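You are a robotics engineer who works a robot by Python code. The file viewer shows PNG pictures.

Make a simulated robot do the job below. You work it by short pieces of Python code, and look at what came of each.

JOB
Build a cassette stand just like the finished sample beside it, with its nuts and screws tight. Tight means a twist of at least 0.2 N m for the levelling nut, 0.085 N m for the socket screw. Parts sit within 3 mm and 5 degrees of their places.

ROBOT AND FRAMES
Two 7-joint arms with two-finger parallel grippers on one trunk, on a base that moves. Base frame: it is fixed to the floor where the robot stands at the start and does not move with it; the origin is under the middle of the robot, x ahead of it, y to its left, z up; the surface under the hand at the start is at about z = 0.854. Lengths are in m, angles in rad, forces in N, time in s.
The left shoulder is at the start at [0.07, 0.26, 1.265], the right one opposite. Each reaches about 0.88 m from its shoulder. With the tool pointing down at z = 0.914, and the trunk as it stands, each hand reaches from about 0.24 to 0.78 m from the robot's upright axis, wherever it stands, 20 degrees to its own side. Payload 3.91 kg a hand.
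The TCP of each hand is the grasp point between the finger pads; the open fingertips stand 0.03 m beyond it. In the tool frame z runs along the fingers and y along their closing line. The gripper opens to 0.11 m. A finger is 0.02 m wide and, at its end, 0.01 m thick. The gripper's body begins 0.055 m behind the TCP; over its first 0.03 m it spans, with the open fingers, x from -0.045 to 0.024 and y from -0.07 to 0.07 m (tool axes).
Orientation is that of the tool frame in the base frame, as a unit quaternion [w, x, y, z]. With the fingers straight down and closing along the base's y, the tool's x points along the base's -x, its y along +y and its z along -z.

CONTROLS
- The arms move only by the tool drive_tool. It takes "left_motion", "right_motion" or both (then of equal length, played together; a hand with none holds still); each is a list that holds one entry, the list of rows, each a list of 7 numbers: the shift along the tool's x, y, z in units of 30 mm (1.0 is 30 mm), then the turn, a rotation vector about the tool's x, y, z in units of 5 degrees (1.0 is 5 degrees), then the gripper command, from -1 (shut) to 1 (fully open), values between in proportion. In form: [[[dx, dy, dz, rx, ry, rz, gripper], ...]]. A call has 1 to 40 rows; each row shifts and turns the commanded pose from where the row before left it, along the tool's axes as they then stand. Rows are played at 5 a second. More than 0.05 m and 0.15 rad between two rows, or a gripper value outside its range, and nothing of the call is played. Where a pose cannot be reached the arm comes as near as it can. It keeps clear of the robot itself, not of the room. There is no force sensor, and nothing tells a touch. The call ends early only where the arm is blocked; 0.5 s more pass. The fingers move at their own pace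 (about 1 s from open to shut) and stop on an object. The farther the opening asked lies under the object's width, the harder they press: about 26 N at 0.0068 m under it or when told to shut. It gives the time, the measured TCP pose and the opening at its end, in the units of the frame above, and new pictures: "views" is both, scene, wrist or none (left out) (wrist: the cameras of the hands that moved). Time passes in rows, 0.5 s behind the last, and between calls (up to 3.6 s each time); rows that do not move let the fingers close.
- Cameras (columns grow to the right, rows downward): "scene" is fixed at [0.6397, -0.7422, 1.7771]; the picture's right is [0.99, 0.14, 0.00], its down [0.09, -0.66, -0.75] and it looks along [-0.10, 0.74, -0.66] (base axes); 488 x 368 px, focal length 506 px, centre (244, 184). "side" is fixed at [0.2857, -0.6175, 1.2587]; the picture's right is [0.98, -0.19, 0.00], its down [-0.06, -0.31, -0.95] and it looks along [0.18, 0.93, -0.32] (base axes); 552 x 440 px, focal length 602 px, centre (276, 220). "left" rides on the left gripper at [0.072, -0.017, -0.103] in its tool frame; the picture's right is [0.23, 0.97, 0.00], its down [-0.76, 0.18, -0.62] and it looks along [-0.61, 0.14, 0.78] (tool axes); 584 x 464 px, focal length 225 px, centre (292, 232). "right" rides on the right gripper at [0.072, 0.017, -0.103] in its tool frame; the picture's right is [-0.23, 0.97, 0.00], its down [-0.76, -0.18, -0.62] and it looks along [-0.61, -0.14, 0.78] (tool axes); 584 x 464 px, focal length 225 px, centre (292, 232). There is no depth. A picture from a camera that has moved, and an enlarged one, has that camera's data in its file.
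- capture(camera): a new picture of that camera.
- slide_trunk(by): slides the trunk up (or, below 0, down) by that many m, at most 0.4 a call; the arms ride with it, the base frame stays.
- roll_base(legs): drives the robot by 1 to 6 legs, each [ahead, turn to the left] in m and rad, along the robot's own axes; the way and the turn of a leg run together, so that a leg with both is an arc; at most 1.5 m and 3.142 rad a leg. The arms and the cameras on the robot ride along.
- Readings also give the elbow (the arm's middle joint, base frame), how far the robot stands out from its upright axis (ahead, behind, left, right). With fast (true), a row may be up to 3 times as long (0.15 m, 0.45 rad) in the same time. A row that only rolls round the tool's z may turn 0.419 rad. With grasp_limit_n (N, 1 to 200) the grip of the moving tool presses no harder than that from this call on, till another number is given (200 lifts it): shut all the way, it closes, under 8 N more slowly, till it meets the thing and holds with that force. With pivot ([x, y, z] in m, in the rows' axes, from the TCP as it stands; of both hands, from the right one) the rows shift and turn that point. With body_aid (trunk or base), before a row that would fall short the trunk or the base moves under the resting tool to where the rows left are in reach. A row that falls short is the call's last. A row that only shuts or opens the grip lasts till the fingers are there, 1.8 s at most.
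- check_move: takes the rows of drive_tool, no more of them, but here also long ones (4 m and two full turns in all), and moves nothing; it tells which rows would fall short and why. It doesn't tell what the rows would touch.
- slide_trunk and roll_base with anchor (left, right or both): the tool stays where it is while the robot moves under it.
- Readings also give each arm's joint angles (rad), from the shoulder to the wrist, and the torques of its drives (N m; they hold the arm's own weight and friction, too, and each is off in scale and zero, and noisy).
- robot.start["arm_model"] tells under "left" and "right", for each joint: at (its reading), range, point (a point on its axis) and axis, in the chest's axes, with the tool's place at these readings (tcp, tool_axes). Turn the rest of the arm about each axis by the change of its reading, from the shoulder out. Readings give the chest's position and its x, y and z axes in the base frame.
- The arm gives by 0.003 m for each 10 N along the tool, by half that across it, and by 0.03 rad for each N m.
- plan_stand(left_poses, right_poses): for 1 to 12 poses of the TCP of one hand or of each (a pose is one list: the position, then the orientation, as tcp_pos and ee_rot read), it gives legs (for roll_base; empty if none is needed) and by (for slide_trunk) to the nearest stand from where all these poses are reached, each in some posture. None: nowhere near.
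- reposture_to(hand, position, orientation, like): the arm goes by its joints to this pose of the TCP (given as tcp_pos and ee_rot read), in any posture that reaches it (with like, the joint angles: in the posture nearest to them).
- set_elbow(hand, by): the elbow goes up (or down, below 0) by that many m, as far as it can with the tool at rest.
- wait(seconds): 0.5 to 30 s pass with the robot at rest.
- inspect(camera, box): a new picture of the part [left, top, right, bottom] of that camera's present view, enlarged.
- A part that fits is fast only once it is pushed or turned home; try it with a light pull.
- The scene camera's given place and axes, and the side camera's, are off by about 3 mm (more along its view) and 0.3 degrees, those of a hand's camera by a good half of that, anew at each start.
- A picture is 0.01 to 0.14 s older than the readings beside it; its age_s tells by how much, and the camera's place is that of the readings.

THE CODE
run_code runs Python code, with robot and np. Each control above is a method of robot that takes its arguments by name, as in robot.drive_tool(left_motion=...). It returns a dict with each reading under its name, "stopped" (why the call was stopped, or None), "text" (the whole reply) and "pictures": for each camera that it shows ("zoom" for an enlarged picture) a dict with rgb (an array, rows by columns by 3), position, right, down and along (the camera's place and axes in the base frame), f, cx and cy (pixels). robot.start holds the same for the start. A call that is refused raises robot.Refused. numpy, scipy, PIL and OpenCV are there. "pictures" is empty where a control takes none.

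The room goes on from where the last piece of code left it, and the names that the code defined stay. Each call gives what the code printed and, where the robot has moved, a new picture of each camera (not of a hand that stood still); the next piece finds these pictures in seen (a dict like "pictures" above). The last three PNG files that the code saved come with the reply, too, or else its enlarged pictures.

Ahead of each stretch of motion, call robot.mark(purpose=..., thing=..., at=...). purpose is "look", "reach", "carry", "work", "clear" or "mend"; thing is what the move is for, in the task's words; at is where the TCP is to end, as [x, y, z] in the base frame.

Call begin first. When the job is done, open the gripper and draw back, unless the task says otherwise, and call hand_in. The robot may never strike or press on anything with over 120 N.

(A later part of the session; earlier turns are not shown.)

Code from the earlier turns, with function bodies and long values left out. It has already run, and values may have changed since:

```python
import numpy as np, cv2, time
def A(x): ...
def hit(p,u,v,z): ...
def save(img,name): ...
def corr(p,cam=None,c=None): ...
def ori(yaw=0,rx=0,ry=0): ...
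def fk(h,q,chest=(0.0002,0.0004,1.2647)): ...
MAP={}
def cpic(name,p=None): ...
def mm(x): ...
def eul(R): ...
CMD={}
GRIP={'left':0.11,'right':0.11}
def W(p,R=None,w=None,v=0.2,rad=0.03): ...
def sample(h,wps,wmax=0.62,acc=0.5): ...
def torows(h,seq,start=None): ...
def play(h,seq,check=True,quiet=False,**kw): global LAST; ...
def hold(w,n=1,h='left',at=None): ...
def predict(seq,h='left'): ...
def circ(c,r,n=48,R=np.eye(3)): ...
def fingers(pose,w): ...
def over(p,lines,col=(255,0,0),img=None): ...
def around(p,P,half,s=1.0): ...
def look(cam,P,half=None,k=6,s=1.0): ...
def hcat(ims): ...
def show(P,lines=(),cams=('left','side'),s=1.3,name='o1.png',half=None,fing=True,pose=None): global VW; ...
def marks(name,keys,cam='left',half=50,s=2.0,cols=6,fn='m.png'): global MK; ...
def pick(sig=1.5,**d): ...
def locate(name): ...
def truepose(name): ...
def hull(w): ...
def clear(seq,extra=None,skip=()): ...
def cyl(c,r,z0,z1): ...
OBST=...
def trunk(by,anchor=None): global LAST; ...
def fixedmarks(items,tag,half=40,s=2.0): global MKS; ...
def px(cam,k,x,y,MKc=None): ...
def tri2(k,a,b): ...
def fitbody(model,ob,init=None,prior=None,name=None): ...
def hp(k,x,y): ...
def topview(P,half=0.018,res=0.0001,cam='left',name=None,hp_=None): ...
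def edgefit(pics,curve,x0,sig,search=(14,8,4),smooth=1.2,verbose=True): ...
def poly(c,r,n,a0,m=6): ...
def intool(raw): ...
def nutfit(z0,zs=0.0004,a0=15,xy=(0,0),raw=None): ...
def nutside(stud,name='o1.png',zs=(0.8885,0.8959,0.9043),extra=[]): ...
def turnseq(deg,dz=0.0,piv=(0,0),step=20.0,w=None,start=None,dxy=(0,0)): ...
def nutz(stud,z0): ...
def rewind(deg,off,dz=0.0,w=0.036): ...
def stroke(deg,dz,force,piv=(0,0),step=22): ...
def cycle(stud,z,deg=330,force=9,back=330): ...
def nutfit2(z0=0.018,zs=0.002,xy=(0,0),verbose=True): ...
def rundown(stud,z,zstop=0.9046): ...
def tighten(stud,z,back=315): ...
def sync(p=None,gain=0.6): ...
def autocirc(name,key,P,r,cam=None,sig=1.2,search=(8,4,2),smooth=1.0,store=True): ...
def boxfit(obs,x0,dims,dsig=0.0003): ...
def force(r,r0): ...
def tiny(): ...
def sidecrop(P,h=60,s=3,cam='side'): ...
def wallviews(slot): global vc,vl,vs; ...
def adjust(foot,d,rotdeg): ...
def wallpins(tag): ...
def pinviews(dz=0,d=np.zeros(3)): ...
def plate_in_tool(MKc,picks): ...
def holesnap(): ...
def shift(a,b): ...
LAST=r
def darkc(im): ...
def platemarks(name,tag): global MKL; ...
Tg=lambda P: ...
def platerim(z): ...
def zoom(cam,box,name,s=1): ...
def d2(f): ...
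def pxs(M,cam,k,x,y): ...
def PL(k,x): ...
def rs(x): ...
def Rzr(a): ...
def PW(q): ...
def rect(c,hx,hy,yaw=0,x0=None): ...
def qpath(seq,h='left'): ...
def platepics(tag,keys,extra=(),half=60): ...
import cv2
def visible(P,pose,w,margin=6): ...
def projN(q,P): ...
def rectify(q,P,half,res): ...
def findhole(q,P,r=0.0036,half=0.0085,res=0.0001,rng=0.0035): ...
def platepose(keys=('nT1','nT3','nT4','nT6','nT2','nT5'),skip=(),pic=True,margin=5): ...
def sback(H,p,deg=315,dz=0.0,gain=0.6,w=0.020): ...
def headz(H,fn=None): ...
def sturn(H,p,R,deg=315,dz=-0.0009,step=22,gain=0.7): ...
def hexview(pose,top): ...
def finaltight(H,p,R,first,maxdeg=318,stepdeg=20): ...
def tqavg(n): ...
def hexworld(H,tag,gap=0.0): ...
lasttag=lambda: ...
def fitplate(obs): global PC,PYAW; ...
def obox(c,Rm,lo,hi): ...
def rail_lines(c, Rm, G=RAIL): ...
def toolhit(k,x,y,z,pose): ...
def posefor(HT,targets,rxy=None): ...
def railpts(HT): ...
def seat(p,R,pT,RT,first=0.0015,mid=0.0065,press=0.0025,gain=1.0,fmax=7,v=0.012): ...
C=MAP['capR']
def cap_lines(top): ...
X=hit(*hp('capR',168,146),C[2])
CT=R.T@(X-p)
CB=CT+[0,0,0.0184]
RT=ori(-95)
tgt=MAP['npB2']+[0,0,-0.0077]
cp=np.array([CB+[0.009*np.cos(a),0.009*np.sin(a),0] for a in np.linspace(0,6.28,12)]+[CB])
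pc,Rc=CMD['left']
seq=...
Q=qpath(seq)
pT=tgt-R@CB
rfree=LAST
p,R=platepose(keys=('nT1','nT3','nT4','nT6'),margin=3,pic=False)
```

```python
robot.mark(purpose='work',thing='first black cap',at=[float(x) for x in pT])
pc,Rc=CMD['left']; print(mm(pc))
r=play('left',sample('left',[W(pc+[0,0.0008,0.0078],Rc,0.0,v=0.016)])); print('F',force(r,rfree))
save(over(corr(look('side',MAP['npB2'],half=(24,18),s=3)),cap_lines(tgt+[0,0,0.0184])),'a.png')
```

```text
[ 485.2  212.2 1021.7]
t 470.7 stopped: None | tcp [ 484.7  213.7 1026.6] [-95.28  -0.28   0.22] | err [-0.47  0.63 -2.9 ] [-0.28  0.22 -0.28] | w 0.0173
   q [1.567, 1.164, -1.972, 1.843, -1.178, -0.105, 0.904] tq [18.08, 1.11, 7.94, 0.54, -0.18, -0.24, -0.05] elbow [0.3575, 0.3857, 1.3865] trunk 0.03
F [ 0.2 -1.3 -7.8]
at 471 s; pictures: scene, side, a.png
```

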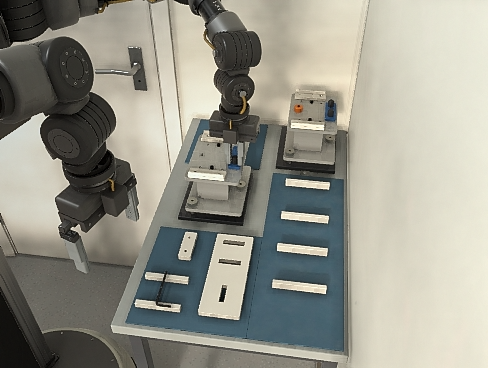

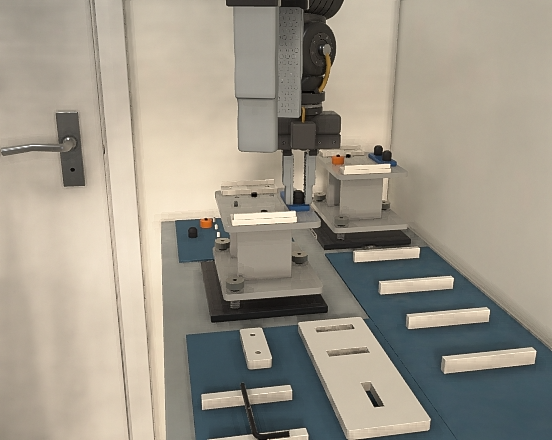

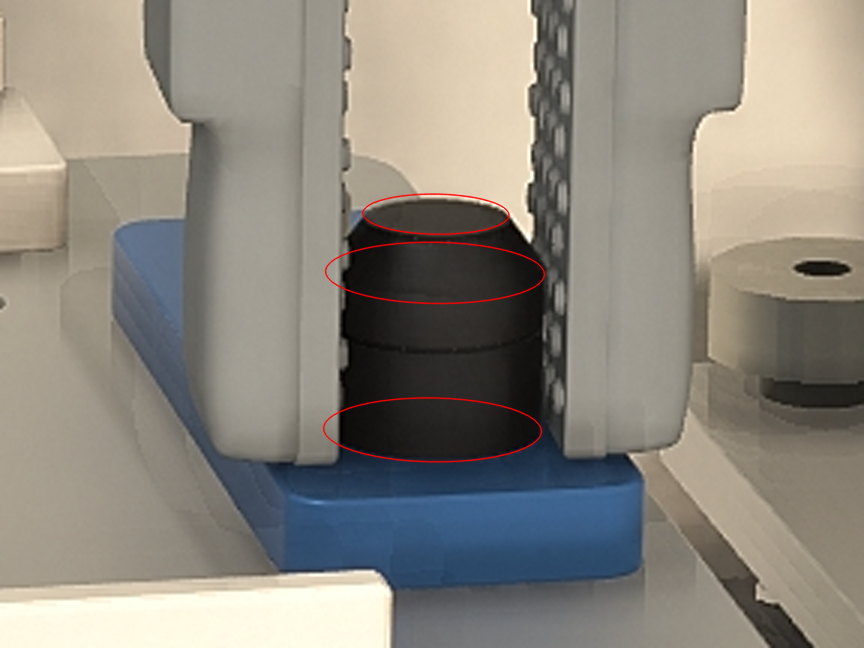

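```python
OBST['cap1']=((MAP['npB2']-[.009,.009,.008]).tolist(),(MAP['npB2']+[.009,.009,.011]).tolist()); OBST.pop('npB2')
C=MAP['capL']; pc,Rc=CMD['left']; pu=pc+[0,0,-0.002]
sv=CMD['left'],GRIP['left']; CMD['left']=(pu,Rc); GRIP['left']=0.030
for lean in(0,10,15):
    Rg=ori(-92,lean); ax=Rg[:,2]; Gp=np.r_[C[:2],0.8575]-ax*0.027
    seq=sample('left',[W(pu+[0,0,0.032],Rc,0.031,v=0.12,rad=0.012),W([0.40,0.345,1.055],ori(-93,lean*0.6),0.034,v=0.22,rad=0.03),W(Gp+[0.004,-0.008,0.075],Rg,0.034,v=0.2,rad=0.03),W(Gp+[0,0,0.035],Rg,0.034,v=0.12,rad=0.005),W(Gp+[0,0,0.025],Rg,0.034,v=0.025)],wmax=0.68)
    print(lean,mm(Gp),ax.round(2)); predict(seq+[(Gp,Rg,0.03)]); clear(seq[1:]+[(Gp,Rg,0.03)],skip=('capL',))
    print([round(float((A(LAST['chest axes']).T@fk('left',q,(0,0,0))[2][3]+A(LAST['chest position']))[1]),3) for q,e in qpath(seq+[(Gp,Rg,0.03)])])
CMD['left'],GRIP['left']=sv
save(hcat([over(corr(look('side',C-[0,0,0.009],half=(16,16),s=3)),cap_lines(C)),over(corr(look('side',MAP['orange']-[0,0,0.009],half=(16,16),s=3)),[circ(MAP['orange'],0.003),circ(MAP['orange']-[0,0,0.004],0.012),circ(MAP['orange']-[0,0,0.0175],0.012)])]),'a.png')
```

```text
0 [341.4 486.9 884.5] [ 0.  0. -1.]
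rows 16 max elbow y 0.495 max ik err 0.0000 end q [ 1.37  1.5  -2.56  1.47 -0.38  0.08  0.34] end elbow [0.241 0.468 1.364]
clearance mm: {'table': (np.float64(2.3), 14), 'cap1': (np.float64(14.0), 0), 'railL': (np.float64(17.8), 4), 'pegs': (np.float64(20.1), 14), 'wallL': (np.float64(23.9), 12), 'npB1': (np.float64(26.7), 1)}
[0.387, 0.393, 0.416, 0.441, 0.463, 0.479, 0.486, 0.491, 0.494, 0.495, 0.493, 0.488, 0.484, 0.483, 0.481, 0.468]
10 [341.4 482.2 884.1] [ 0.    0.17 -0.98]
rows 16 max elbow y 0.490 max ik err 0.0000 end q [ 1.32  1.47 -2.47  1.57 -0.49 -0.18  0.4 ] end elbow [0.25  0.463 1.361]
clearance mm: {'table': (np.float64(0.4), 14), 'cap1': (np.float64(13.9), 0), 'railL': (np.float64(18.2), 4), 'pegs': (np.float64(20.1), 14), 'npB1': (np.float64(26.9), 1)}
[0.387, 0.393, 0.412, 0.435, 0.455, 0.47, 0.479, 0.485, 0.488, 0.49, 0.488, 0.483, 0.48, 0.478, 0.476, 0.463]
15 [341.4 479.9 883.6] [ 0.    0.26 -0.97]
rows 16 max elbow y 0.486 max ik err 0.0000 end q [ 1.29  1.44 -2.44  1.6  -0.55 -0.29  0.46] end elbow [0.259 0.458 1.357]
clearance mm: {'table': (np.float64(-0.5), 14), 'cap1': (np.float64(13.8), 0), 'railL': (np.float64(18.6), 4), 'pegs': (np.float64(20.1), 14), 'npB1': (np.float64(27.0), 1)}
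[0.387, 0.393, 0.41, 0.431, 0.45, 0.465, 0.474, 0.48, 0.484, 0.486, 0.484, 0.478, 0.475, 0.473, 0.471, 0.458]
at 471 s; pictures: a.png
```

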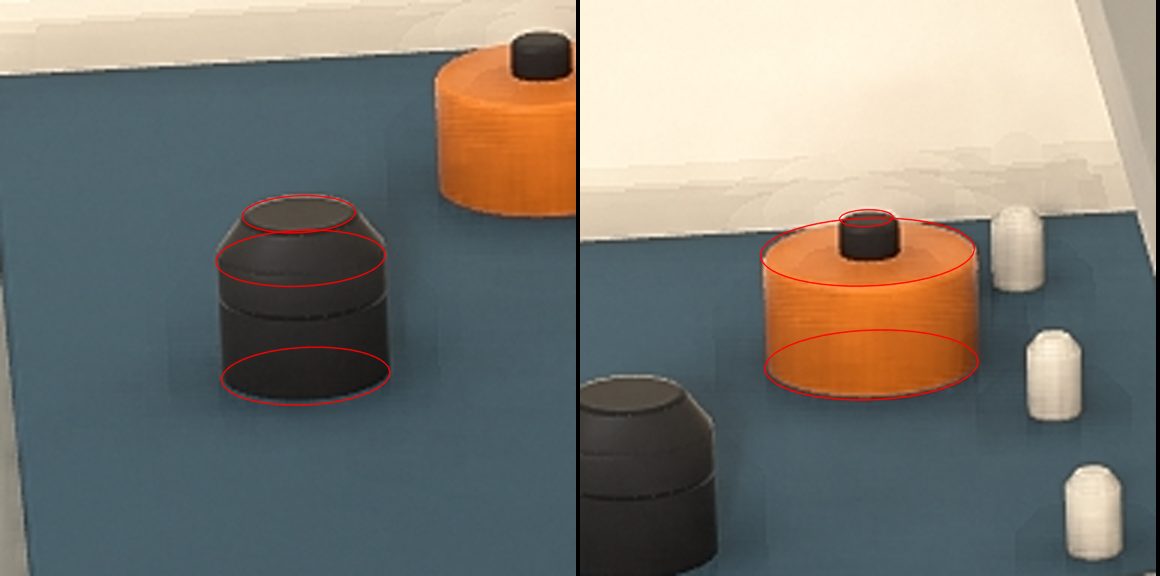

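```python
robot.mark(purpose='clear',thing='first black cap',at=[float(pu[0]),float(pu[1]),1.06])
play('left',[(pu,Rc,0.030)]*2,quiet=True)
Rg=ori(-88); Gp=np.r_[C[:2],0.8845]
seq=sample('left',[W(pu+[0,0,0.032],Rc,0.031,v=0.12,rad=0.012),W([0.40,0.345,1.055],ori(-92),0.034,v=0.22,rad=0.03),W(Gp+[0.004,-0.008,0.075],Rg,0.034,v=0.2,rad=0.03),W(Gp+[0,0,0.035],Rg,0.034,v=0.12,rad=0.005),W(Gp+[0,0,0.025],Rg,0.034,v=0.025)],wmax=0.68)
robot.mark(purpose='reach',thing='second black cap',at=[float(x) for x in Gp])
r=play('left',seq)
marks('L75m',['capL','orange','matLn','matLf'],half=80,s=1.8,cols=5)
show(C,cap_lines(C))
```

```text
t 474.9 stopped: None | tcp [342.7 487.1 910. ] [-88.13  -0.12   0.01] | err [1.34 0.13 0.45] [-0.12  0.01 -0.13] | w 0.0342
   q [1.29, 1.583, -2.33, 1.522, -0.531, 0.047, 0.335] tq [3.77, 6.73, 3.08, -0.54, 0.1, -0.19, -0.02] elbow [0.2144, 0.4816, 1.3778] trunk 0.03
panel x offsets [0, 763]
at 475 s; pictures: scene, left, side, m.png, o1.png
```

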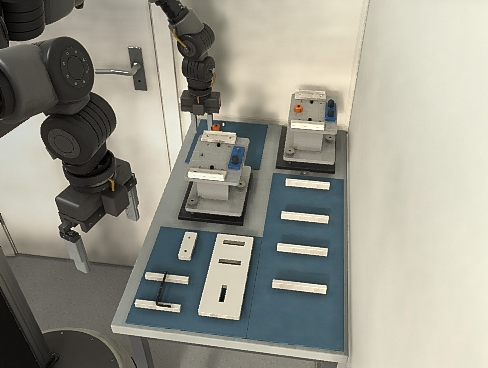

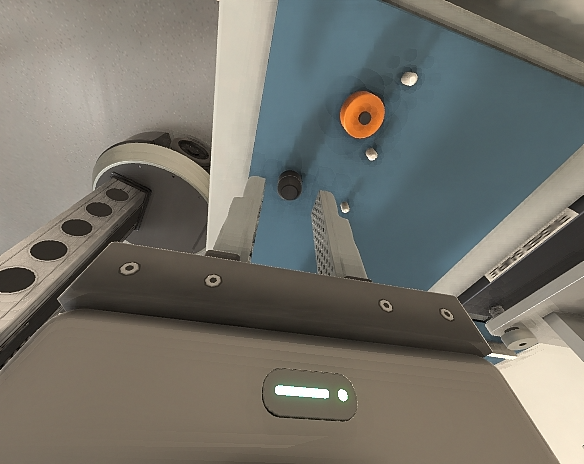

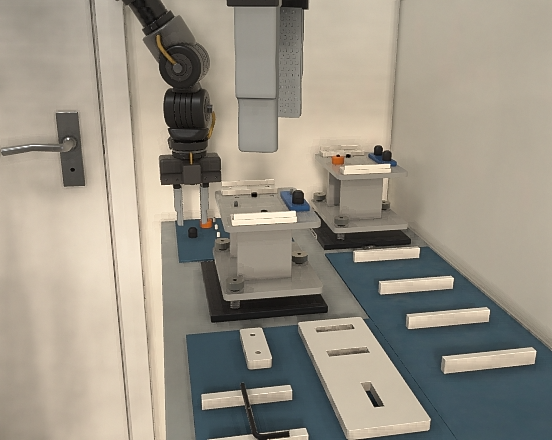

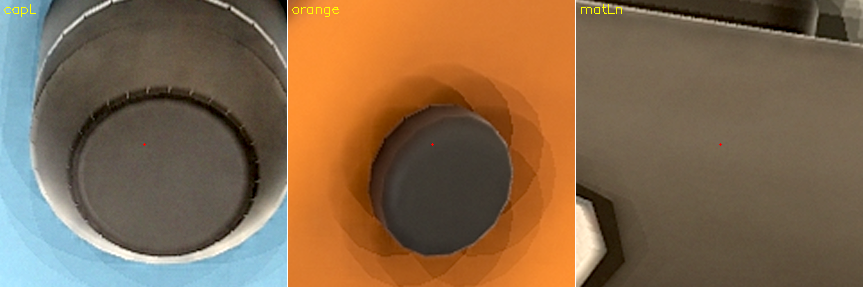

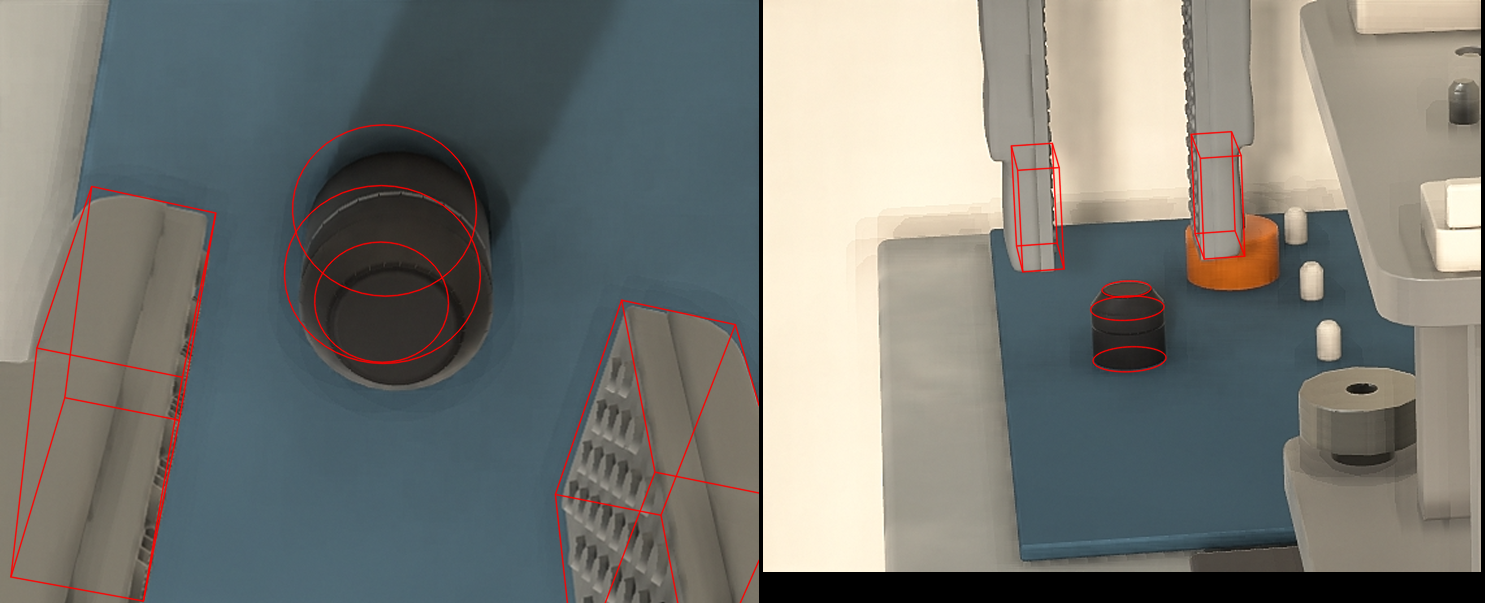

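```python
pick(capL=(164,175),orange=(447,184))
p,R=locate('L75m'); print(mm(p),eul(R))
X=hit(*hp('capL',164,175),C[2]); print(mm(X), mm(hit(*hp('orange',447,184),MAP['orange'][2])))
q=cpic('L75m',look('left',np.array([0.385,0.53,0.86]),half=(60,80)))
im,g=rectify(q,np.array([0.385,0.525,0.861]),0.055,0.000125); im=np.ascontiguousarray(im[::-1])
for v in np.arange(-0.05,0.051,0.01):
    i=int((v+0.055)/0.000125); cv2.line(im,(i,0),(i,880),(255,255,0),1); cv2.line(im,(0,880-i),(880,880-i),(255,255,0),1)
    cv2.putText(im,'%d'%round(385+v*1000),(i+2,12),0,0.4,(255,255,0)); cv2.putText(im,'%d'%round(525+v*1000),(2,878-i),0,0.4,(255,255,0))
save(im,'a.png')
pc,Rc=CMD['left']; d=np.array([X[0],X[1],0.8848])-p; print(mm(d))
assert np.linalg.norm(d[:2])<0.004
seq=sample('left',[W(pc+[d[0],d[1],-0.014],Rc,0.031,v=0.04,rad=0.003),W(pc+d,Rc,0.029,v=0.022)])
r0=play('left',seq)
r=play('left',hold(0.0,1))
print(force(r,r0))
marks('L76m',['capL','orange'],half=90,s=1.7,cols=5)
show(C,cap_lines(C))
```

```text
L75m res [-0.9 -0.7  0.4  0.1] corr [-1.07 -1.66 -0.75] [ 0.036 -0.023  0.005]
[341.2 488.5 909.5] [-88.15  -0.09   0.03]
[341.6 486.8 870.1] [371.8 544.2 869.3]
[  0.4  -1.7 -24.7]
t 476.5 stopped: None | tcp [341.2 486.1 886.2] [-87.97  -0.24   0.11] | err [-0.55  0.87  1.32] [-0.24  0.11  0.03] | w 0.0293
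   q [1.157, 1.511, -2.309, 1.47, -0.421, 0.072, 0.387] tq [5.38, 8.04, 2.17, -1.16, 0.09, -0.12, -0.04] elbow [0.235, 0.4691, 1.3635] trunk 0.028
t 477.1 stopped: None | tcp [341.7 486.3 885.9] [-87.97  -0.26   0.11] | err [-0.06  1.05  1.03] [-0.26  0.11  0.03] | w 0.017
   q [1.157, 1.51, -2.311, 1.468, -0.421, 0.073, 0.387] tq [4.39, 8.24, 2.3, -1.03, 0.06, -0.08, -0.05] elbow [0.2364, 0.4683, 1.3611] trunk 0.028
[0.3 0.1 0.4]
panel x offsets [0, 763]
at 477 s; pictures: scene, left, side, a.png, m.png, o1.png
```

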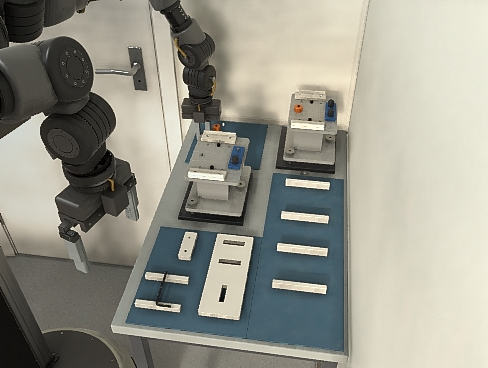

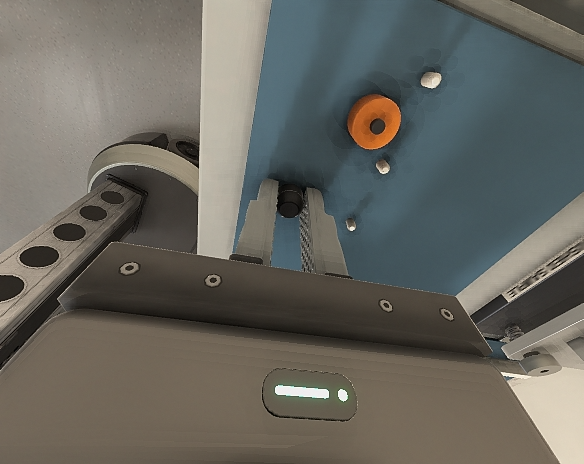

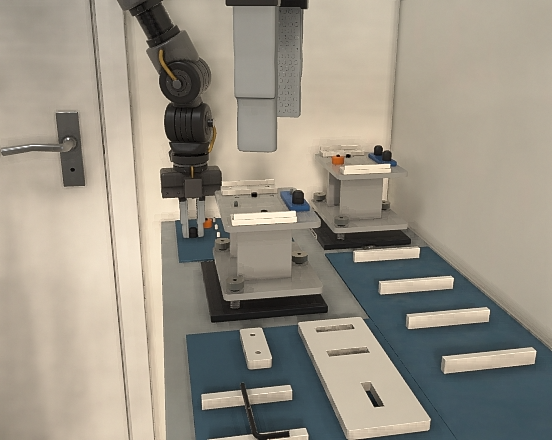

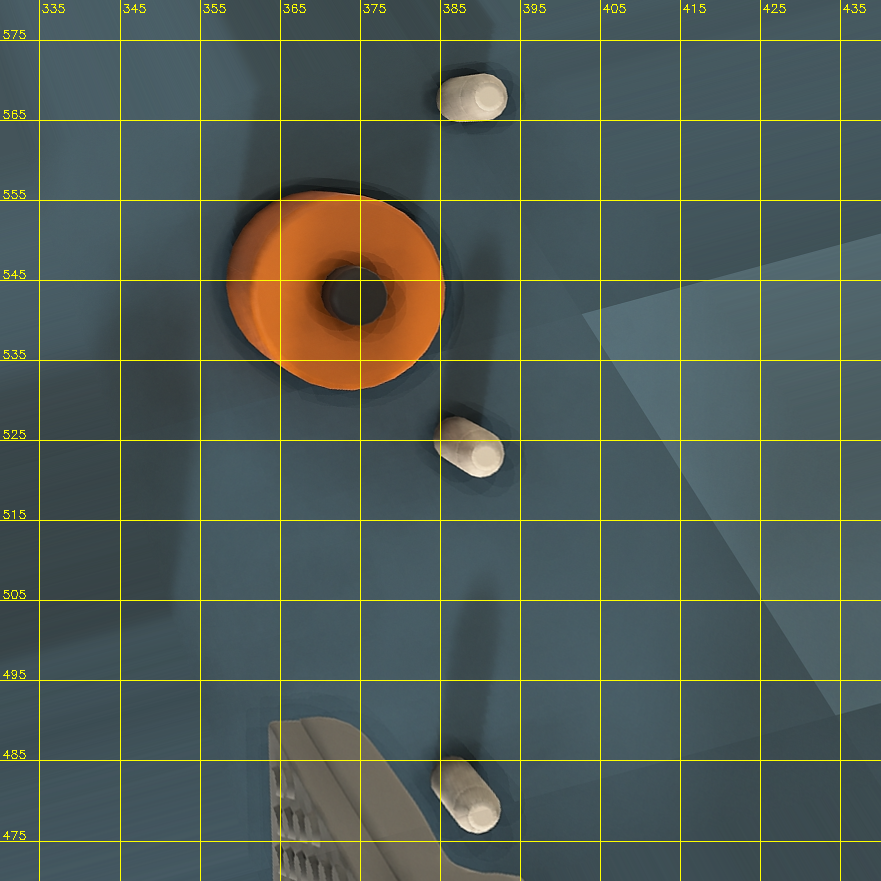

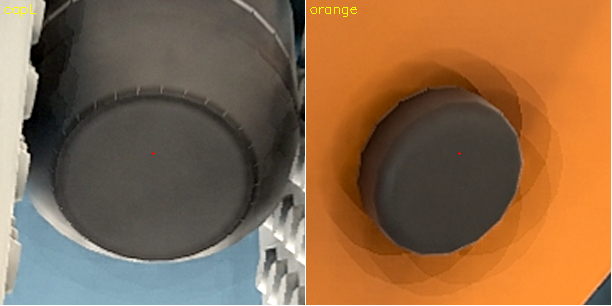

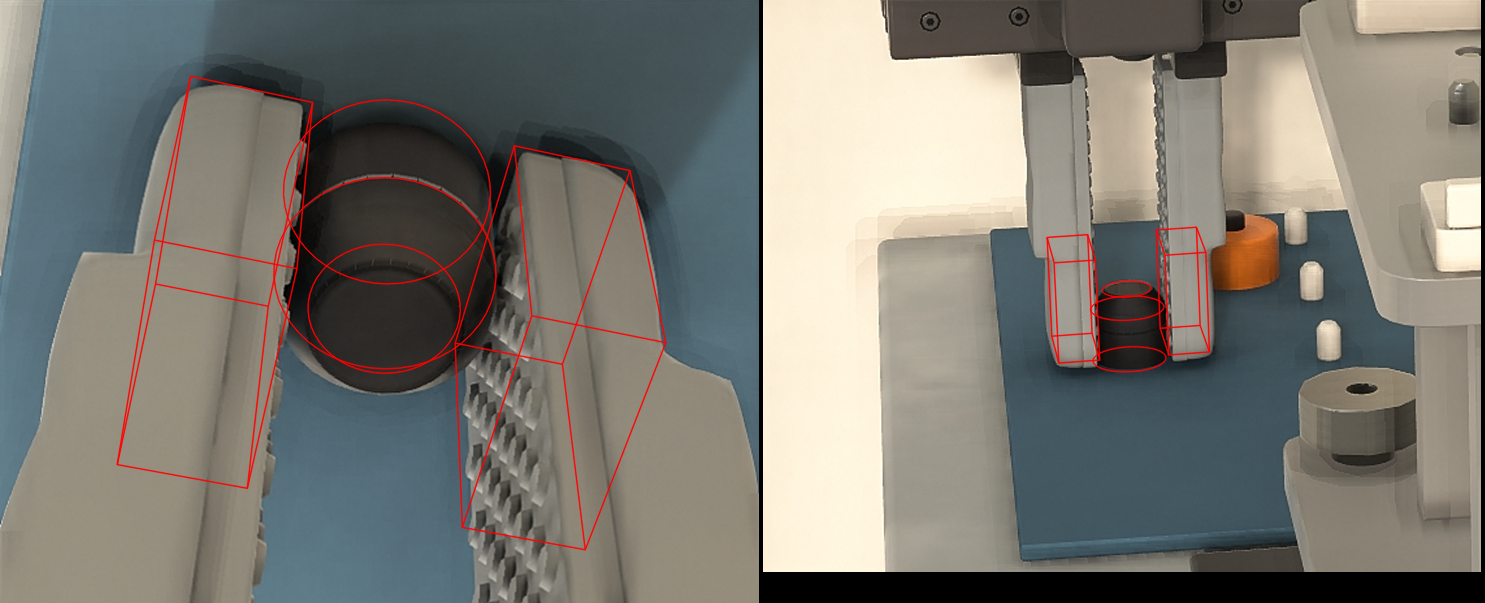

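```python
MAP['capLold']=MAP['capL'].copy()
pick(capL=(155,177),orange=(446,177))
p,R=locate('L76m'); print(mm(p),eul(R))
X=hit(*hp('capL',155,177),C[2]); CT=R.T@(X-p); print(mm(X),'top in tool',mm(CT))
CB=CT+[0,0,0.0184]
OBST.pop('capL')
RT=ori(-92); tgt=MAP['npB1']+[0,0,-0.0077]; pT=tgt-RT@CB; print(mm(pT))
cp=np.array([CB+[0.009*np.cos(a),0.009*np.sin(a),0] for a in np.linspace(0,6.28,12)]+[CB])
pc,Rc=CMD['left']
seq=sample('left',[W(pc+[0,0,0.03],Rc,0.0,v=0.1,rad=0.008),W([0.355,0.455,0.985],Rc,0.0,v=0.2,rad=0.03),W([0.405,0.37,1.056],RT,0.0,v=0.2,rad=0.03),W(pT+[-0.003,0.004,0.029],RT,0.0,v=0.2,rad=0.008),W(pT+[0,0,0.018],RT,0.0,v=0.05,rad=0.003),W(pT+[0,0,0.0112],RT,0.0,v=0.013)])
predict(seq); clear([(a,b,0.0175) for a,b,w in seq[1:]],extra=cp)
Q=qpath(seq); assert max(e for q,e in Q)<1e-4
ey=max(float((A(LAST['chest axes']).T@fk('left',q,(0,0,0))[2][3]+A(LAST['chest position']))[1]) for q,e in Q); assert ey<0.503
robot.mark(purpose='carry',thing='second black cap',at=[float(x) for x in pT])
r=play('left',seq)
p,R=platepose(keys=('nT1','nT3','nT4','nT6'),margin=3); print(mm(p),eul(R))
print('off',mm(MAP['npB1']-(p+R@CB)))
qh=cpic(lasttag(),look('left',p+R@CT,half=(30,24),s=2.2))
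save(hcat([over(qh,cap_lines(p+R@CT)+[circ(MAP['npB1'],0.002)]),over(corr(look('side',MAP['npB1']+[0,0,0.008],half=(30,24),s=2.2)),cap_lines(p+R@CT)+[circ(MAP['npB1'],0.002)])]),'a.png')
```

```text
L76m res [-1.8 -2.   1.5  1.3] corr [ 0.2  -1.01 -0.57] [ 0.034 -0.018  0.054]
[341.6 487.5 885.7] [-88.02  -0.22   0.1 ]
[341.7 486.7 870.1] top in tool [-0.8  0.2 15.6]
[ 485.2  262.7 1029.1]
rows 15 max elbow y 0.494 max ik err 0.0000 end q [ 1.49  1.28 -1.81  1.79 -1.26 -0.09  0.8 ] end elbow [0.325 0.416 1.38 ]
clearance mm: {'npB1': (np.float64(3.6), 13), 'blue': (np.float64(10.9), 13), 'top': (np.float64(19.2), 13), 'railL': (np.float64(19.2), 7), 'wallA': (np.float64(25.5), 13), 'wallL': (np.float64(27.6), 0), 'table': (np.float64(28.2), 0), 'cap1': (np.float64(29.0), 12)}
t 480.5 stopped: None | tcp [ 485.4  263.  1041.9] [-91.95  -0.09  -0.13] | err [0.13 0.33 1.63] [-0.09 -0.13  0.05] | w 0.017
   q [1.368, 1.285, -1.658, 1.787, -1.306, -0.115, 0.794] tq [13.61, 3.4, 6.84, 0.52, 0.08, -0.17, -0.05] elbow [0.3238, 0.4178, 1.3717] trunk 0.028
L63a res [-0.8  0.8  0.3 -0.6  0.8 -0.4] corr [ 0.46 -0.31  0.19] [ 0.018  0.028 -0.019]
[ 485.9  263.3 1041.6] [-91.92  -0.07  -0.13]
off [-0.7 -0.5 -4.8]
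at 481 s; pictures: scene, left, side, pp.png, a.png
```

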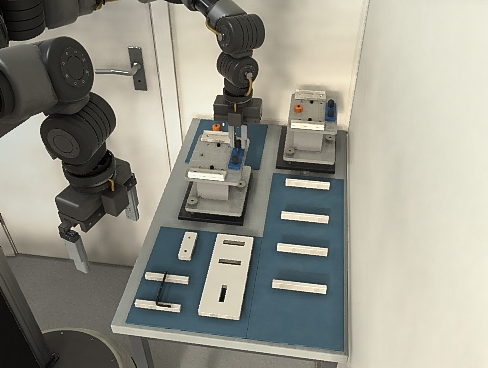

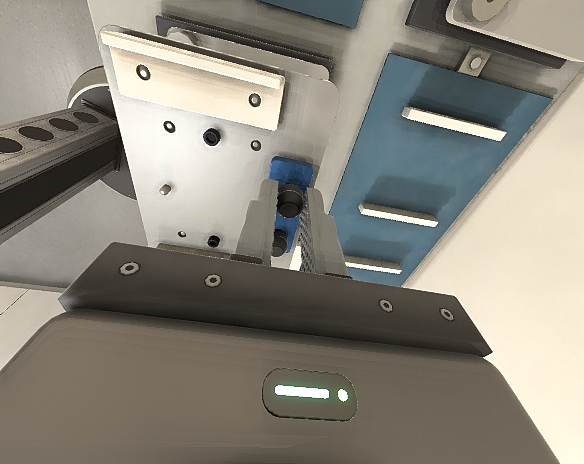

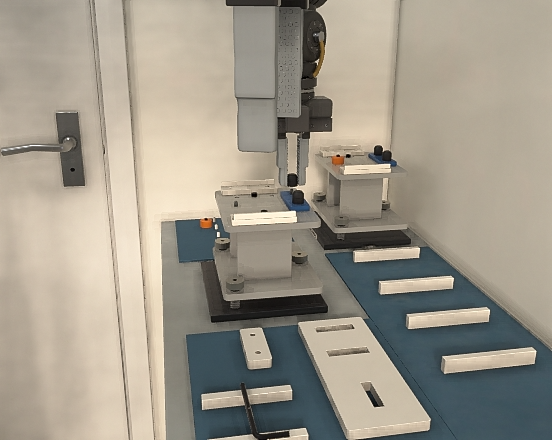

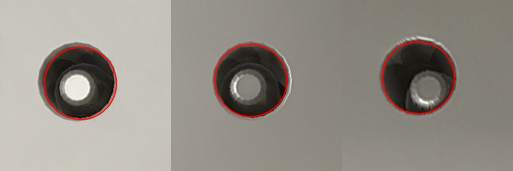

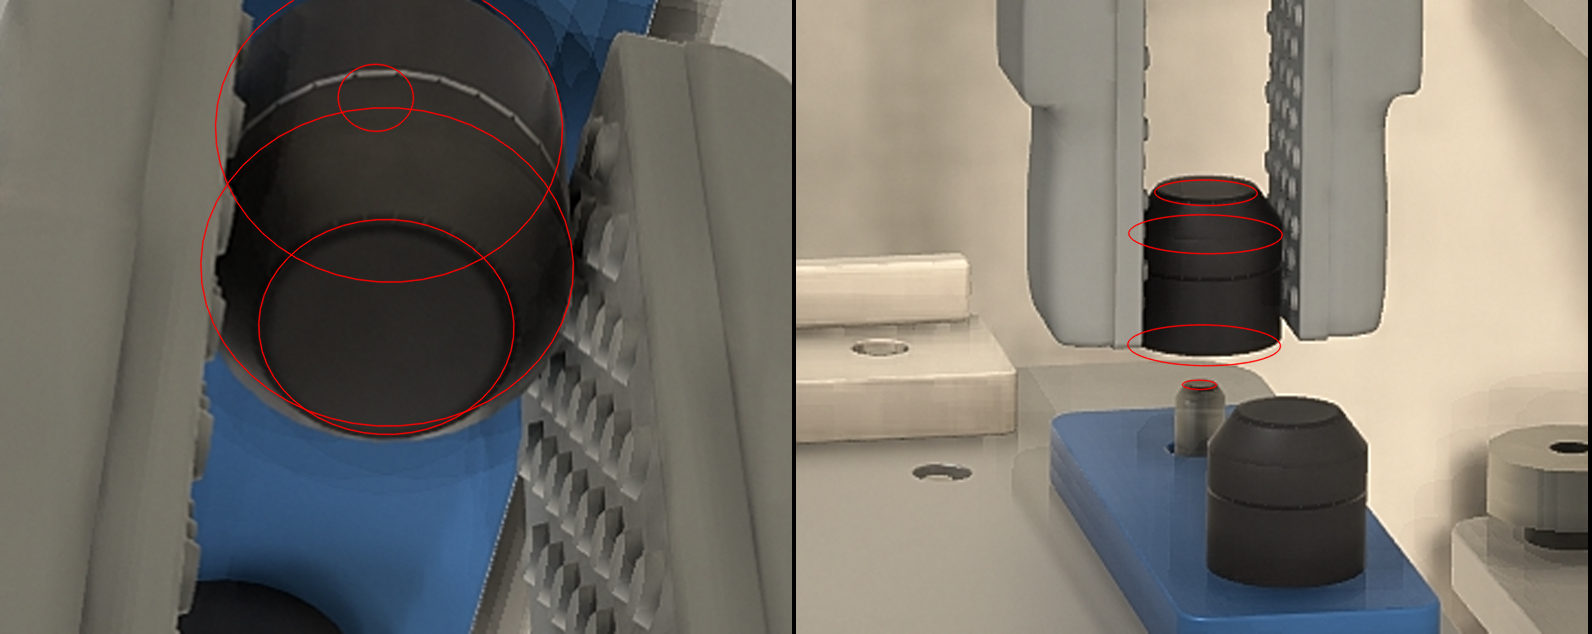

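```python
CT=np.array([-0.00045,0.00015,0.0149]); CB=CT+[0,0,0.0182]
pT=tgt-R@CB; rfree=LAST; print(mm(pT-p))
ok=seat(p,R,pT,R,first=0.0025,mid=0.0083,press=0.004,gain=0.9)
assert ok
robot.mark(purpose='work',thing='second black cap',at=[float(x) for x in pT])
p,R=platepose(keys=('nT1','nT3','nT4','nT6'),margin=3,pic=False); print(mm(p),'off',mm(tgt-(p+R@CB)))
i1=over(corr(look('side',MAP['npB1'],half=(24,18),s=2.5)),cap_lines(tgt+[0,0,0.0182]))
pc,Rc=CMD['left']; print(mm(pc))
F=force(LAST,rfree)
assert F[2]>8 and abs((tgt-(p+R@CB))[2])<0.001
r=play('left',sample('left',[W(pc+[0,0,F[2]/2100+0.0026],Rc,0.0,v=0.016)])); print('F',force(r,rfree))
i2=over(corr(look('side',MAP['npB1'],half=(24,18),s=2.5)),cap_lines(tgt+[0,0,0.0182]))
save(hcat([i1,i2]),'a.png')
```

```text
[ -0.7  -0.9 -13.3]
t 481.8 stopped: None | tcp [ 484.8  261.2 1034.1] [-91.94  -0.03  -0.16] | err [ 0.2  -0.66  2.06] [-0.03 -0.16  0.06] | w 0.017
   q [1.349, 1.281, -1.662, 1.785, -1.285, -0.127, 0.792] tq [13.02, 3.61, 6.47, 0.8, -0.08, 0.18, -0.08] elbow [0.3225, 0.4148, 1.3699] trunk 0.028
F [1.7 0.6 0.1]
t 482.8 stopped: None | tcp [ 484.4  262.5 1027.7] [-91.85  -0.08  -0.25] | err [-0.22  0.66  4.67] [-0.08 -0.25  0.15] | w 0.017
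   q [1.335, 1.274, -1.665, 1.768, -1.267, -0.131, 0.782] tq [9.29, 3.16, 4.09, 1.7, 0.15, 0.6, -0.01] elbow [0.324, 0.414, 1.365] trunk 0.028
F [2.9 2.6 9.8]
L64a res [-0.3 -0.2  0.5  0.2 -0.1  0.2] corr [ 0.6   0.46 -0.41] [-0.009  0.003  0.002]
[ 485.   262.5 1028.3] off [ 0.1 -0.2 -0. ]
[ 484.6  261.9 1023. ]
t 483.8 stopped: None | tcp [ 484.3  262.4 1029. ] [-91.92  -0.19  -0.14] | err [-0.3   0.55 -1.29] [-0.19 -0.14  0.08] | w 0.017
   q [1.337, 1.279, -1.662, 1.778, -1.272, -0.131, 0.789] tq [15.51, 4.99, 8.49, 0.89, -0.14, -0.16, -0.04] elbow [0.3244, 0.4144, 1.3668] trunk 0.028
F [ 0.8 -0.7 -7.6]
at 484 s; pictures: scene, left, side, t.png, a.png
```

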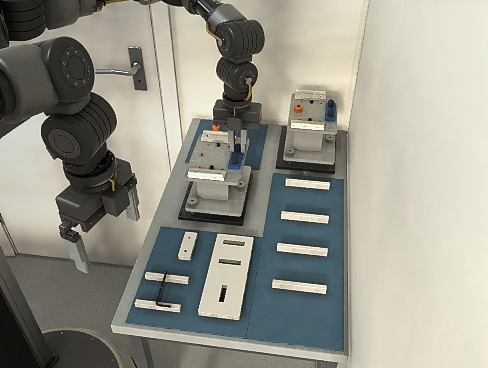

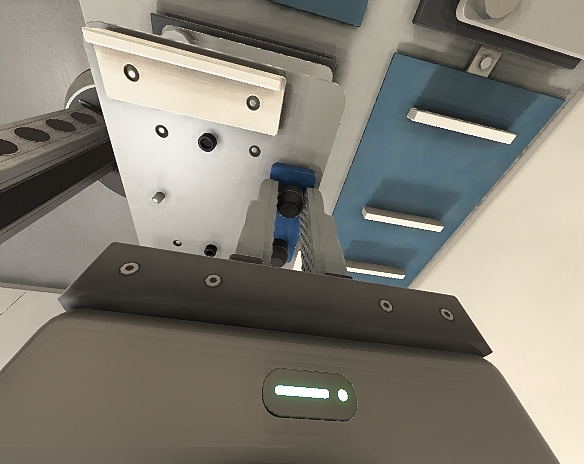

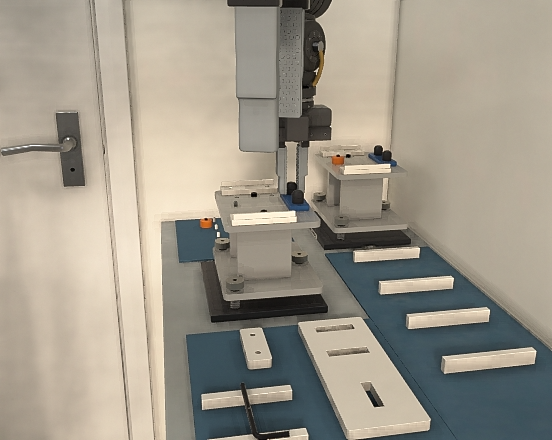

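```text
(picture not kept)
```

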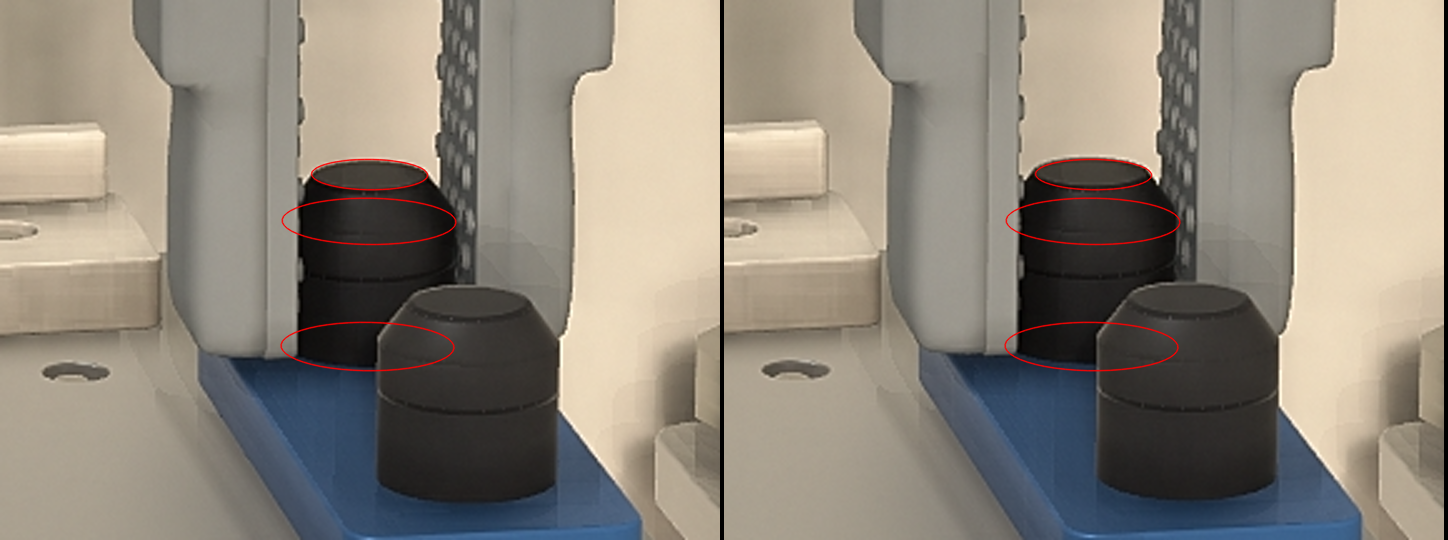

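```python
OBST['cap2']=((MAP['npB1']-[.009,.009,.008]).tolist(),(MAP['npB1']+[.009,.009,.011]).tolist()); OBST.pop('npB1')
OBST.pop('pegs')
for i,(x,y) in enumerate(((0.391,0.568),(0.3905,0.523),(0.390,0.478))): OBST['peg%d'%i]=([x-.003,y-.003,0.85],[x+.003,y+.003,0.8615])
O=MAP['orange'].copy(); pc,Rc=CMD['left']; pu=pc+[0,0,-0.0025]
def elbowy(seq): return [round(float((A(LAST['chest axes']).T@fk('left',q,(0,0,0))[2][3]+A(LAST['chest position']))[1]),3) for q,e in qpath(seq)]
sv=CMD['left'],GRIP['left']; CMD['left']=(pu,Rc); GRIP['left']=0.030
for lean in(22,25):
    Rg=ori(-90,lean); ax=Rg[:,2]; tipc=np.array([O[0],O[1]+0.001,0.8517+0.0022+0.0105*np.sin(np.radians(lean))]); Gp=tipc-ax*0.031
    seq=sample('left',[W(pu+[0,0,0.033],ori(-92,1),0.032,v=0.12,rad=0.012),W([0.425,0.36,1.054],ori(-91,12),0.038,v=0.22,rad=0.03),W(Gp+[0.003,-0.015,0.075],Rg,0.040,v=0.2,rad=0.03),W(Gp+[0,0,0.034],Rg,0.040,v=0.12,rad=0.008),W(Gp+[0,0,0.024],Rg,0.040,v=0.025)],wmax=0.68)
    print(lean,mm(Gp),ax.round(2)); predict(seq+[(Gp,Rg,0.034)]); clear(seq[1:]+[(Gp,Rg,0.036)],skip=('orange',)); print(elbowy(seq))
    pl=Gp-np.r_[O[:2],0.8517]+np.r_[MAP['npO'][:2],0.9871]
    back=[(Gp+(pl+[0,0,0.03]-Gp)*a+[0,0,0.05*np.sin(np.pi*a)],Rg,0.024) for a in np.linspace(0,1,12)]+[(pl,Rg,0.036)]
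    predict(seq+back); clear(back[-1:])
CMD['left'],GRIP['left']=sv
```

```text
22 [371.9 533.6 886.6] [ 0.    0.37 -0.93]
rows 15 max elbow y 0.477 max ik err 0.0000 end q [ 0.97  1.41 -2.05  1.4  -0.64 -0.29  0.4 ] end elbow [0.262 0.453 1.341]
clearance mm: {'table': (np.float64(2.6), 13), 'peg1': (np.float64(6.0), 13), 'peg0': (np.float64(10.5), 13), 'cap2': (np.float64(15.2), 0), 'wallL': (np.float64(19.4), 12), 'railL': (np.float64(20.5), 2)}
[0.416, 0.42, 0.433, 0.448, 0.46, 0.467, 0.472, 0.475, 0.477, 0.474, 0.469, 0.466, 0.464, 0.463]
rows 27 max elbow y 0.477 max ik err 0.0000 end q [ 1.62  0.96 -2.25  2.16 -1.41 -0.34  1.57] end elbow [0.404 0.325 1.394]
clearance mm: {'top': (np.float64(3.0), 0), 'npO': (np.float64(14.3), 0), 'scrT5': (np.float64(29.1), 0)}
25 [371.9 532.1 886.4] [ 0.    0.42 -0.91]
rows 15 max elbow y 0.474 max ik err 0.0000 end q [ 0.96  1.4  -2.04  1.41 -0.67 -0.36  0.43] end elbow [0.267 0.45  1.338]
clearance mm: {'table': (np.float64(2.6), 13), 'peg1': (np.float64(5.7), 13), 'peg0': (np.float64(10.9), 13), 'cap2': (np.float64(15.2), 0), 'railL': (np.float64(20.5), 2), 'wallL': (np.float64(27.3), 12)}
[0.416, 0.419, 0.433, 0.448, 0.459, 0.466, 0.47, 0.473, 0.474, 0.472, 0.467, 0.463, 0.462, 0.46]
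rows 27 max elbow y 0.474 max ik err 0.0000 end q [ 1.63  0.89 -2.31  2.15 -1.41 -0.33  1.63] end elbow [0.416 0.304 1.397]
clearance mm: {'top': (np.float64(3.0), 0), 'npO': (np.float64(14.3), 0), 'scrT5': (np.float64(28.4), 0)}
at 484 s; pictures: none, as the robot has not moved
```

```python
lean=24
Rg=ori(-90,lean); ax=Rg[:,2]; tipc=np.array([O[0],O[1]+0.001,0.8517+0.0022+0.0105*np.sin(np.radians(lean))]); Gp=tipc-ax*0.031
pl=Gp-np.r_[O[:2],0.8517]+np.r_[MAP['npO'][:2],0.9871]; print(mm(Gp),mm(pl))
way=[(Gp+[0.03,-0.12,0.14],Rg,0.04),(Gp,Rg,0.04),(Gp+[0,-0.02,0.05],Rg,0),(np.array([0.39,0.38,1.057]),Rg,0),(pl+[0,0.02,0.034],Rg,0),(pl+[0,0,0.02],Rg,0),(pl,Rg,0)]
print(robot.check_move(left_motion=[torows('left',way)])['text'])
```

```text
[371.9 532.6 886.5] [ 394.8  227.7 1021.9]
every row is in reach
at 484 s; pictures: scene, side
```

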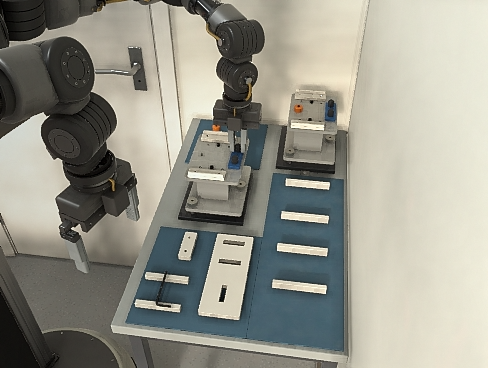

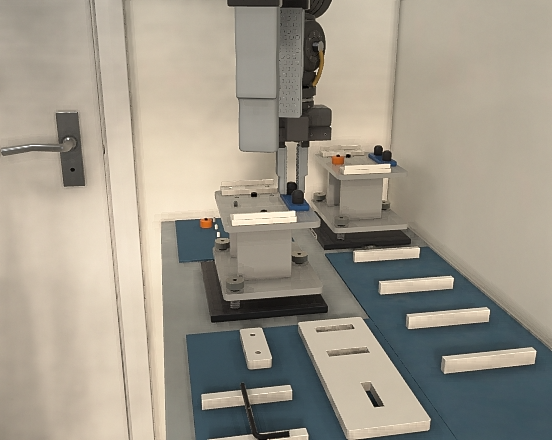

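```python
robot.mark(purpose='clear',thing='second black cap',at=[float(pu[0]),float(pu[1]),1.06])
play('left',[(pu,Rc,0.030)]*2,quiet=True)
seq=sample('left',[W(pu+[0,0,0.033],ori(-92,1),0.032,v=0.12,rad=0.012),W([0.425,0.36,1.054],ori(-91,12),0.038,v=0.22,rad=0.03),W(Gp+[0.003,-0.015,0.075],Rg,0.040,v=0.2,rad=0.03),W(Gp+[0,0,0.034],Rg,0.040,v=0.12,rad=0.008),W(Gp+[0,0,0.024],Rg,0.040,v=0.025)],wmax=0.68)
clear(seq[1:])
robot.mark(purpose='reach',thing='orange sensor',at=[float(x) for x in Gp])
r=play('left',seq)
def or_lines(top,Rm=np.eye(3)): return [circ(top,0.0033,R=Rm),circ(top-Rm@[0,0,0.004],0.012,R=Rm),circ(top-Rm@[0,0,0.0175],0.012,R=Rm)]
MAP['peg0']=np.array([0.391,0.5678,0.861]); MAP['peg1']=np.array([0.3905,0.523,0.861]); MAP['peg2']=np.array([0.390,0.478,0.861])
marks('L77m',['orange','peg0','peg1','peg2','matLf'],half=60,s=2,cols=5)
show(O,or_lines(O))
```

```text
clearance mm: {'orange': (np.float64(12.0), 12), 'cap2': (np.float64(15.2), 0), 'peg1': (np.float64(19.6), 12), 'railL': (np.float64(20.5), 2), 'wallL': (np.float64(24.7), 12), 'table': (np.float64(26.6), 12), 'peg0': (np.float64(28.0), 12)}
t 487.8 stopped: None | tcp [372.4 532.8 911.8] [-90.04  24.    -0.07] | err [0.53 0.2  1.27] [-0.   -0.06 -0.04] | w 0.0399
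   q [0.932, 1.468, -1.909, 1.471, -0.749, -0.372, 0.393] tq [6.71, 13.2, 3.26, -0.74, -0.29, -0.59, -0.04] elbow [0.2502, 0.4606, 1.354] trunk 0.028
panel x offsets [0, 763]
at 488 s; pictures: scene, left, side, m.png, o1.png
```

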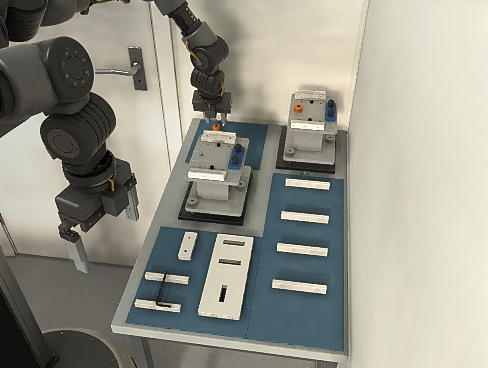

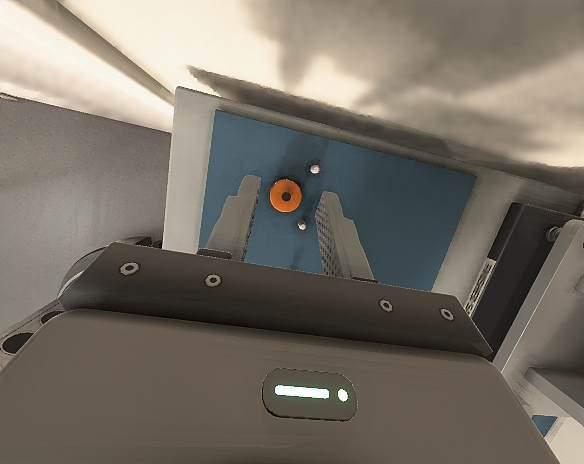

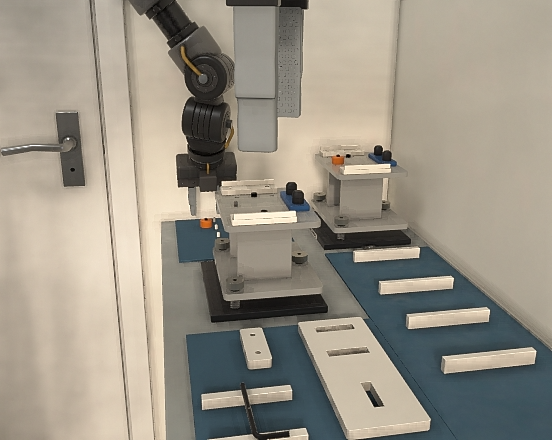

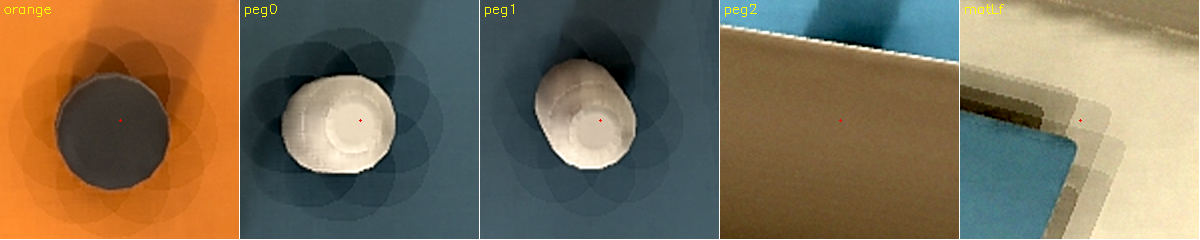

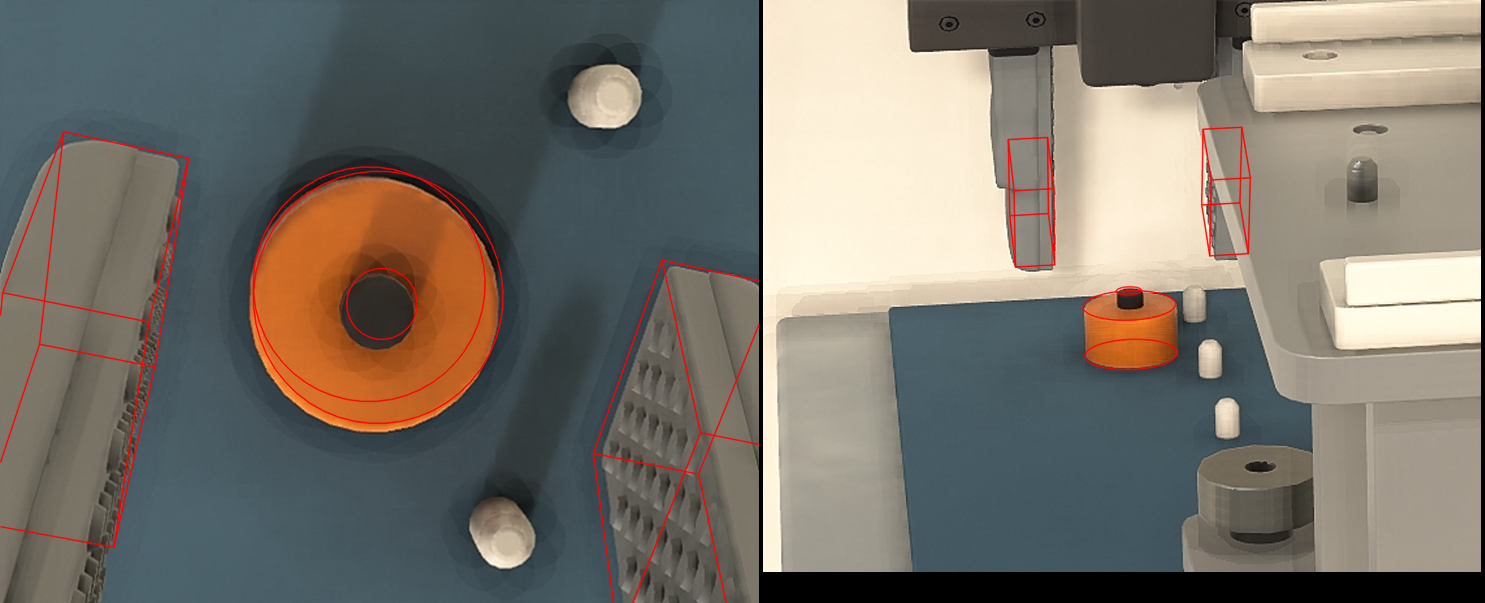

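```python
pick(orange=(113,133),peg0=(354,124),peg1=(593,133),matLf=(1078,142),sig=2.0)
p,R=locate('L77m'); print(mm(p),eul(R))
X=hit(*hp('orange',113,133),O[2]); print(mm(X))
pc,Rc=CMD['left']; d=Gp+np.r_[(X-O)[:2],0]-p; print(mm(d))
assert np.linalg.norm(d[:2])<0.004
seq=sample('left',[W(pc+[d[0],d[1],-0.014],Rc,0.037,v=0.04,rad=0.003),W(pc+d,Rc,0.035,v=0.02)])
r0=play('left',seq)
r=play('left',hold(0.0,1))
print(force(r,r0))
marks('L78m',['orange','peg0','peg1','matLf'],half=60,s=2,cols=5)
show(O,or_lines(O))
```

```text
L77m res [ 0.1 -0.2  0.1  2.   0.2 -0.2 -0.2 -2.2] corr [ 0.38 -0.73  0.29] [ 0.024  0.017 -0.063]
[372.7 533.5 911.3] [-89.97  24.02  -0.04]
[371.9 544.1 869.3]
[ -0.8  -1.  -24.8]
t 489.1 stopped: None | tcp [371.1 532.1 886.4] [-90.05  23.99   0.04] | err [0.1  0.49 0.76] [-0.01  0.06 -0.05] | w 0.036
   q [1.005, 1.407, -2.086, 1.421, -0.665, -0.34, 0.429] tq [6.99, 11.82, 2.59, -0.77, -0.33, -0.57, -0.04] elbow [0.2624, 0.4533, 1.338] trunk 0.028
t 489.8 stopped: None | tcp [371.2 532.3 886.3] [-90.12  23.93   0.05] | err [0.21 0.74 0.68] [-0.07  0.1  -0.11] | w 0.0227
   q [1.004, 1.407, -2.086, 1.419, -0.665, -0.339, 0.431] tq [6.39, 10.82, 2.39, -1.08, -0.26, -0.49, -0.06] elbow [0.2624, 0.4533, 1.338] trunk 0.028
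[-0.3 -1.1  3.7]
panel x offsets [0, 763]
at 490 s; pictures: scene, left, side, m.png, o1.png
```

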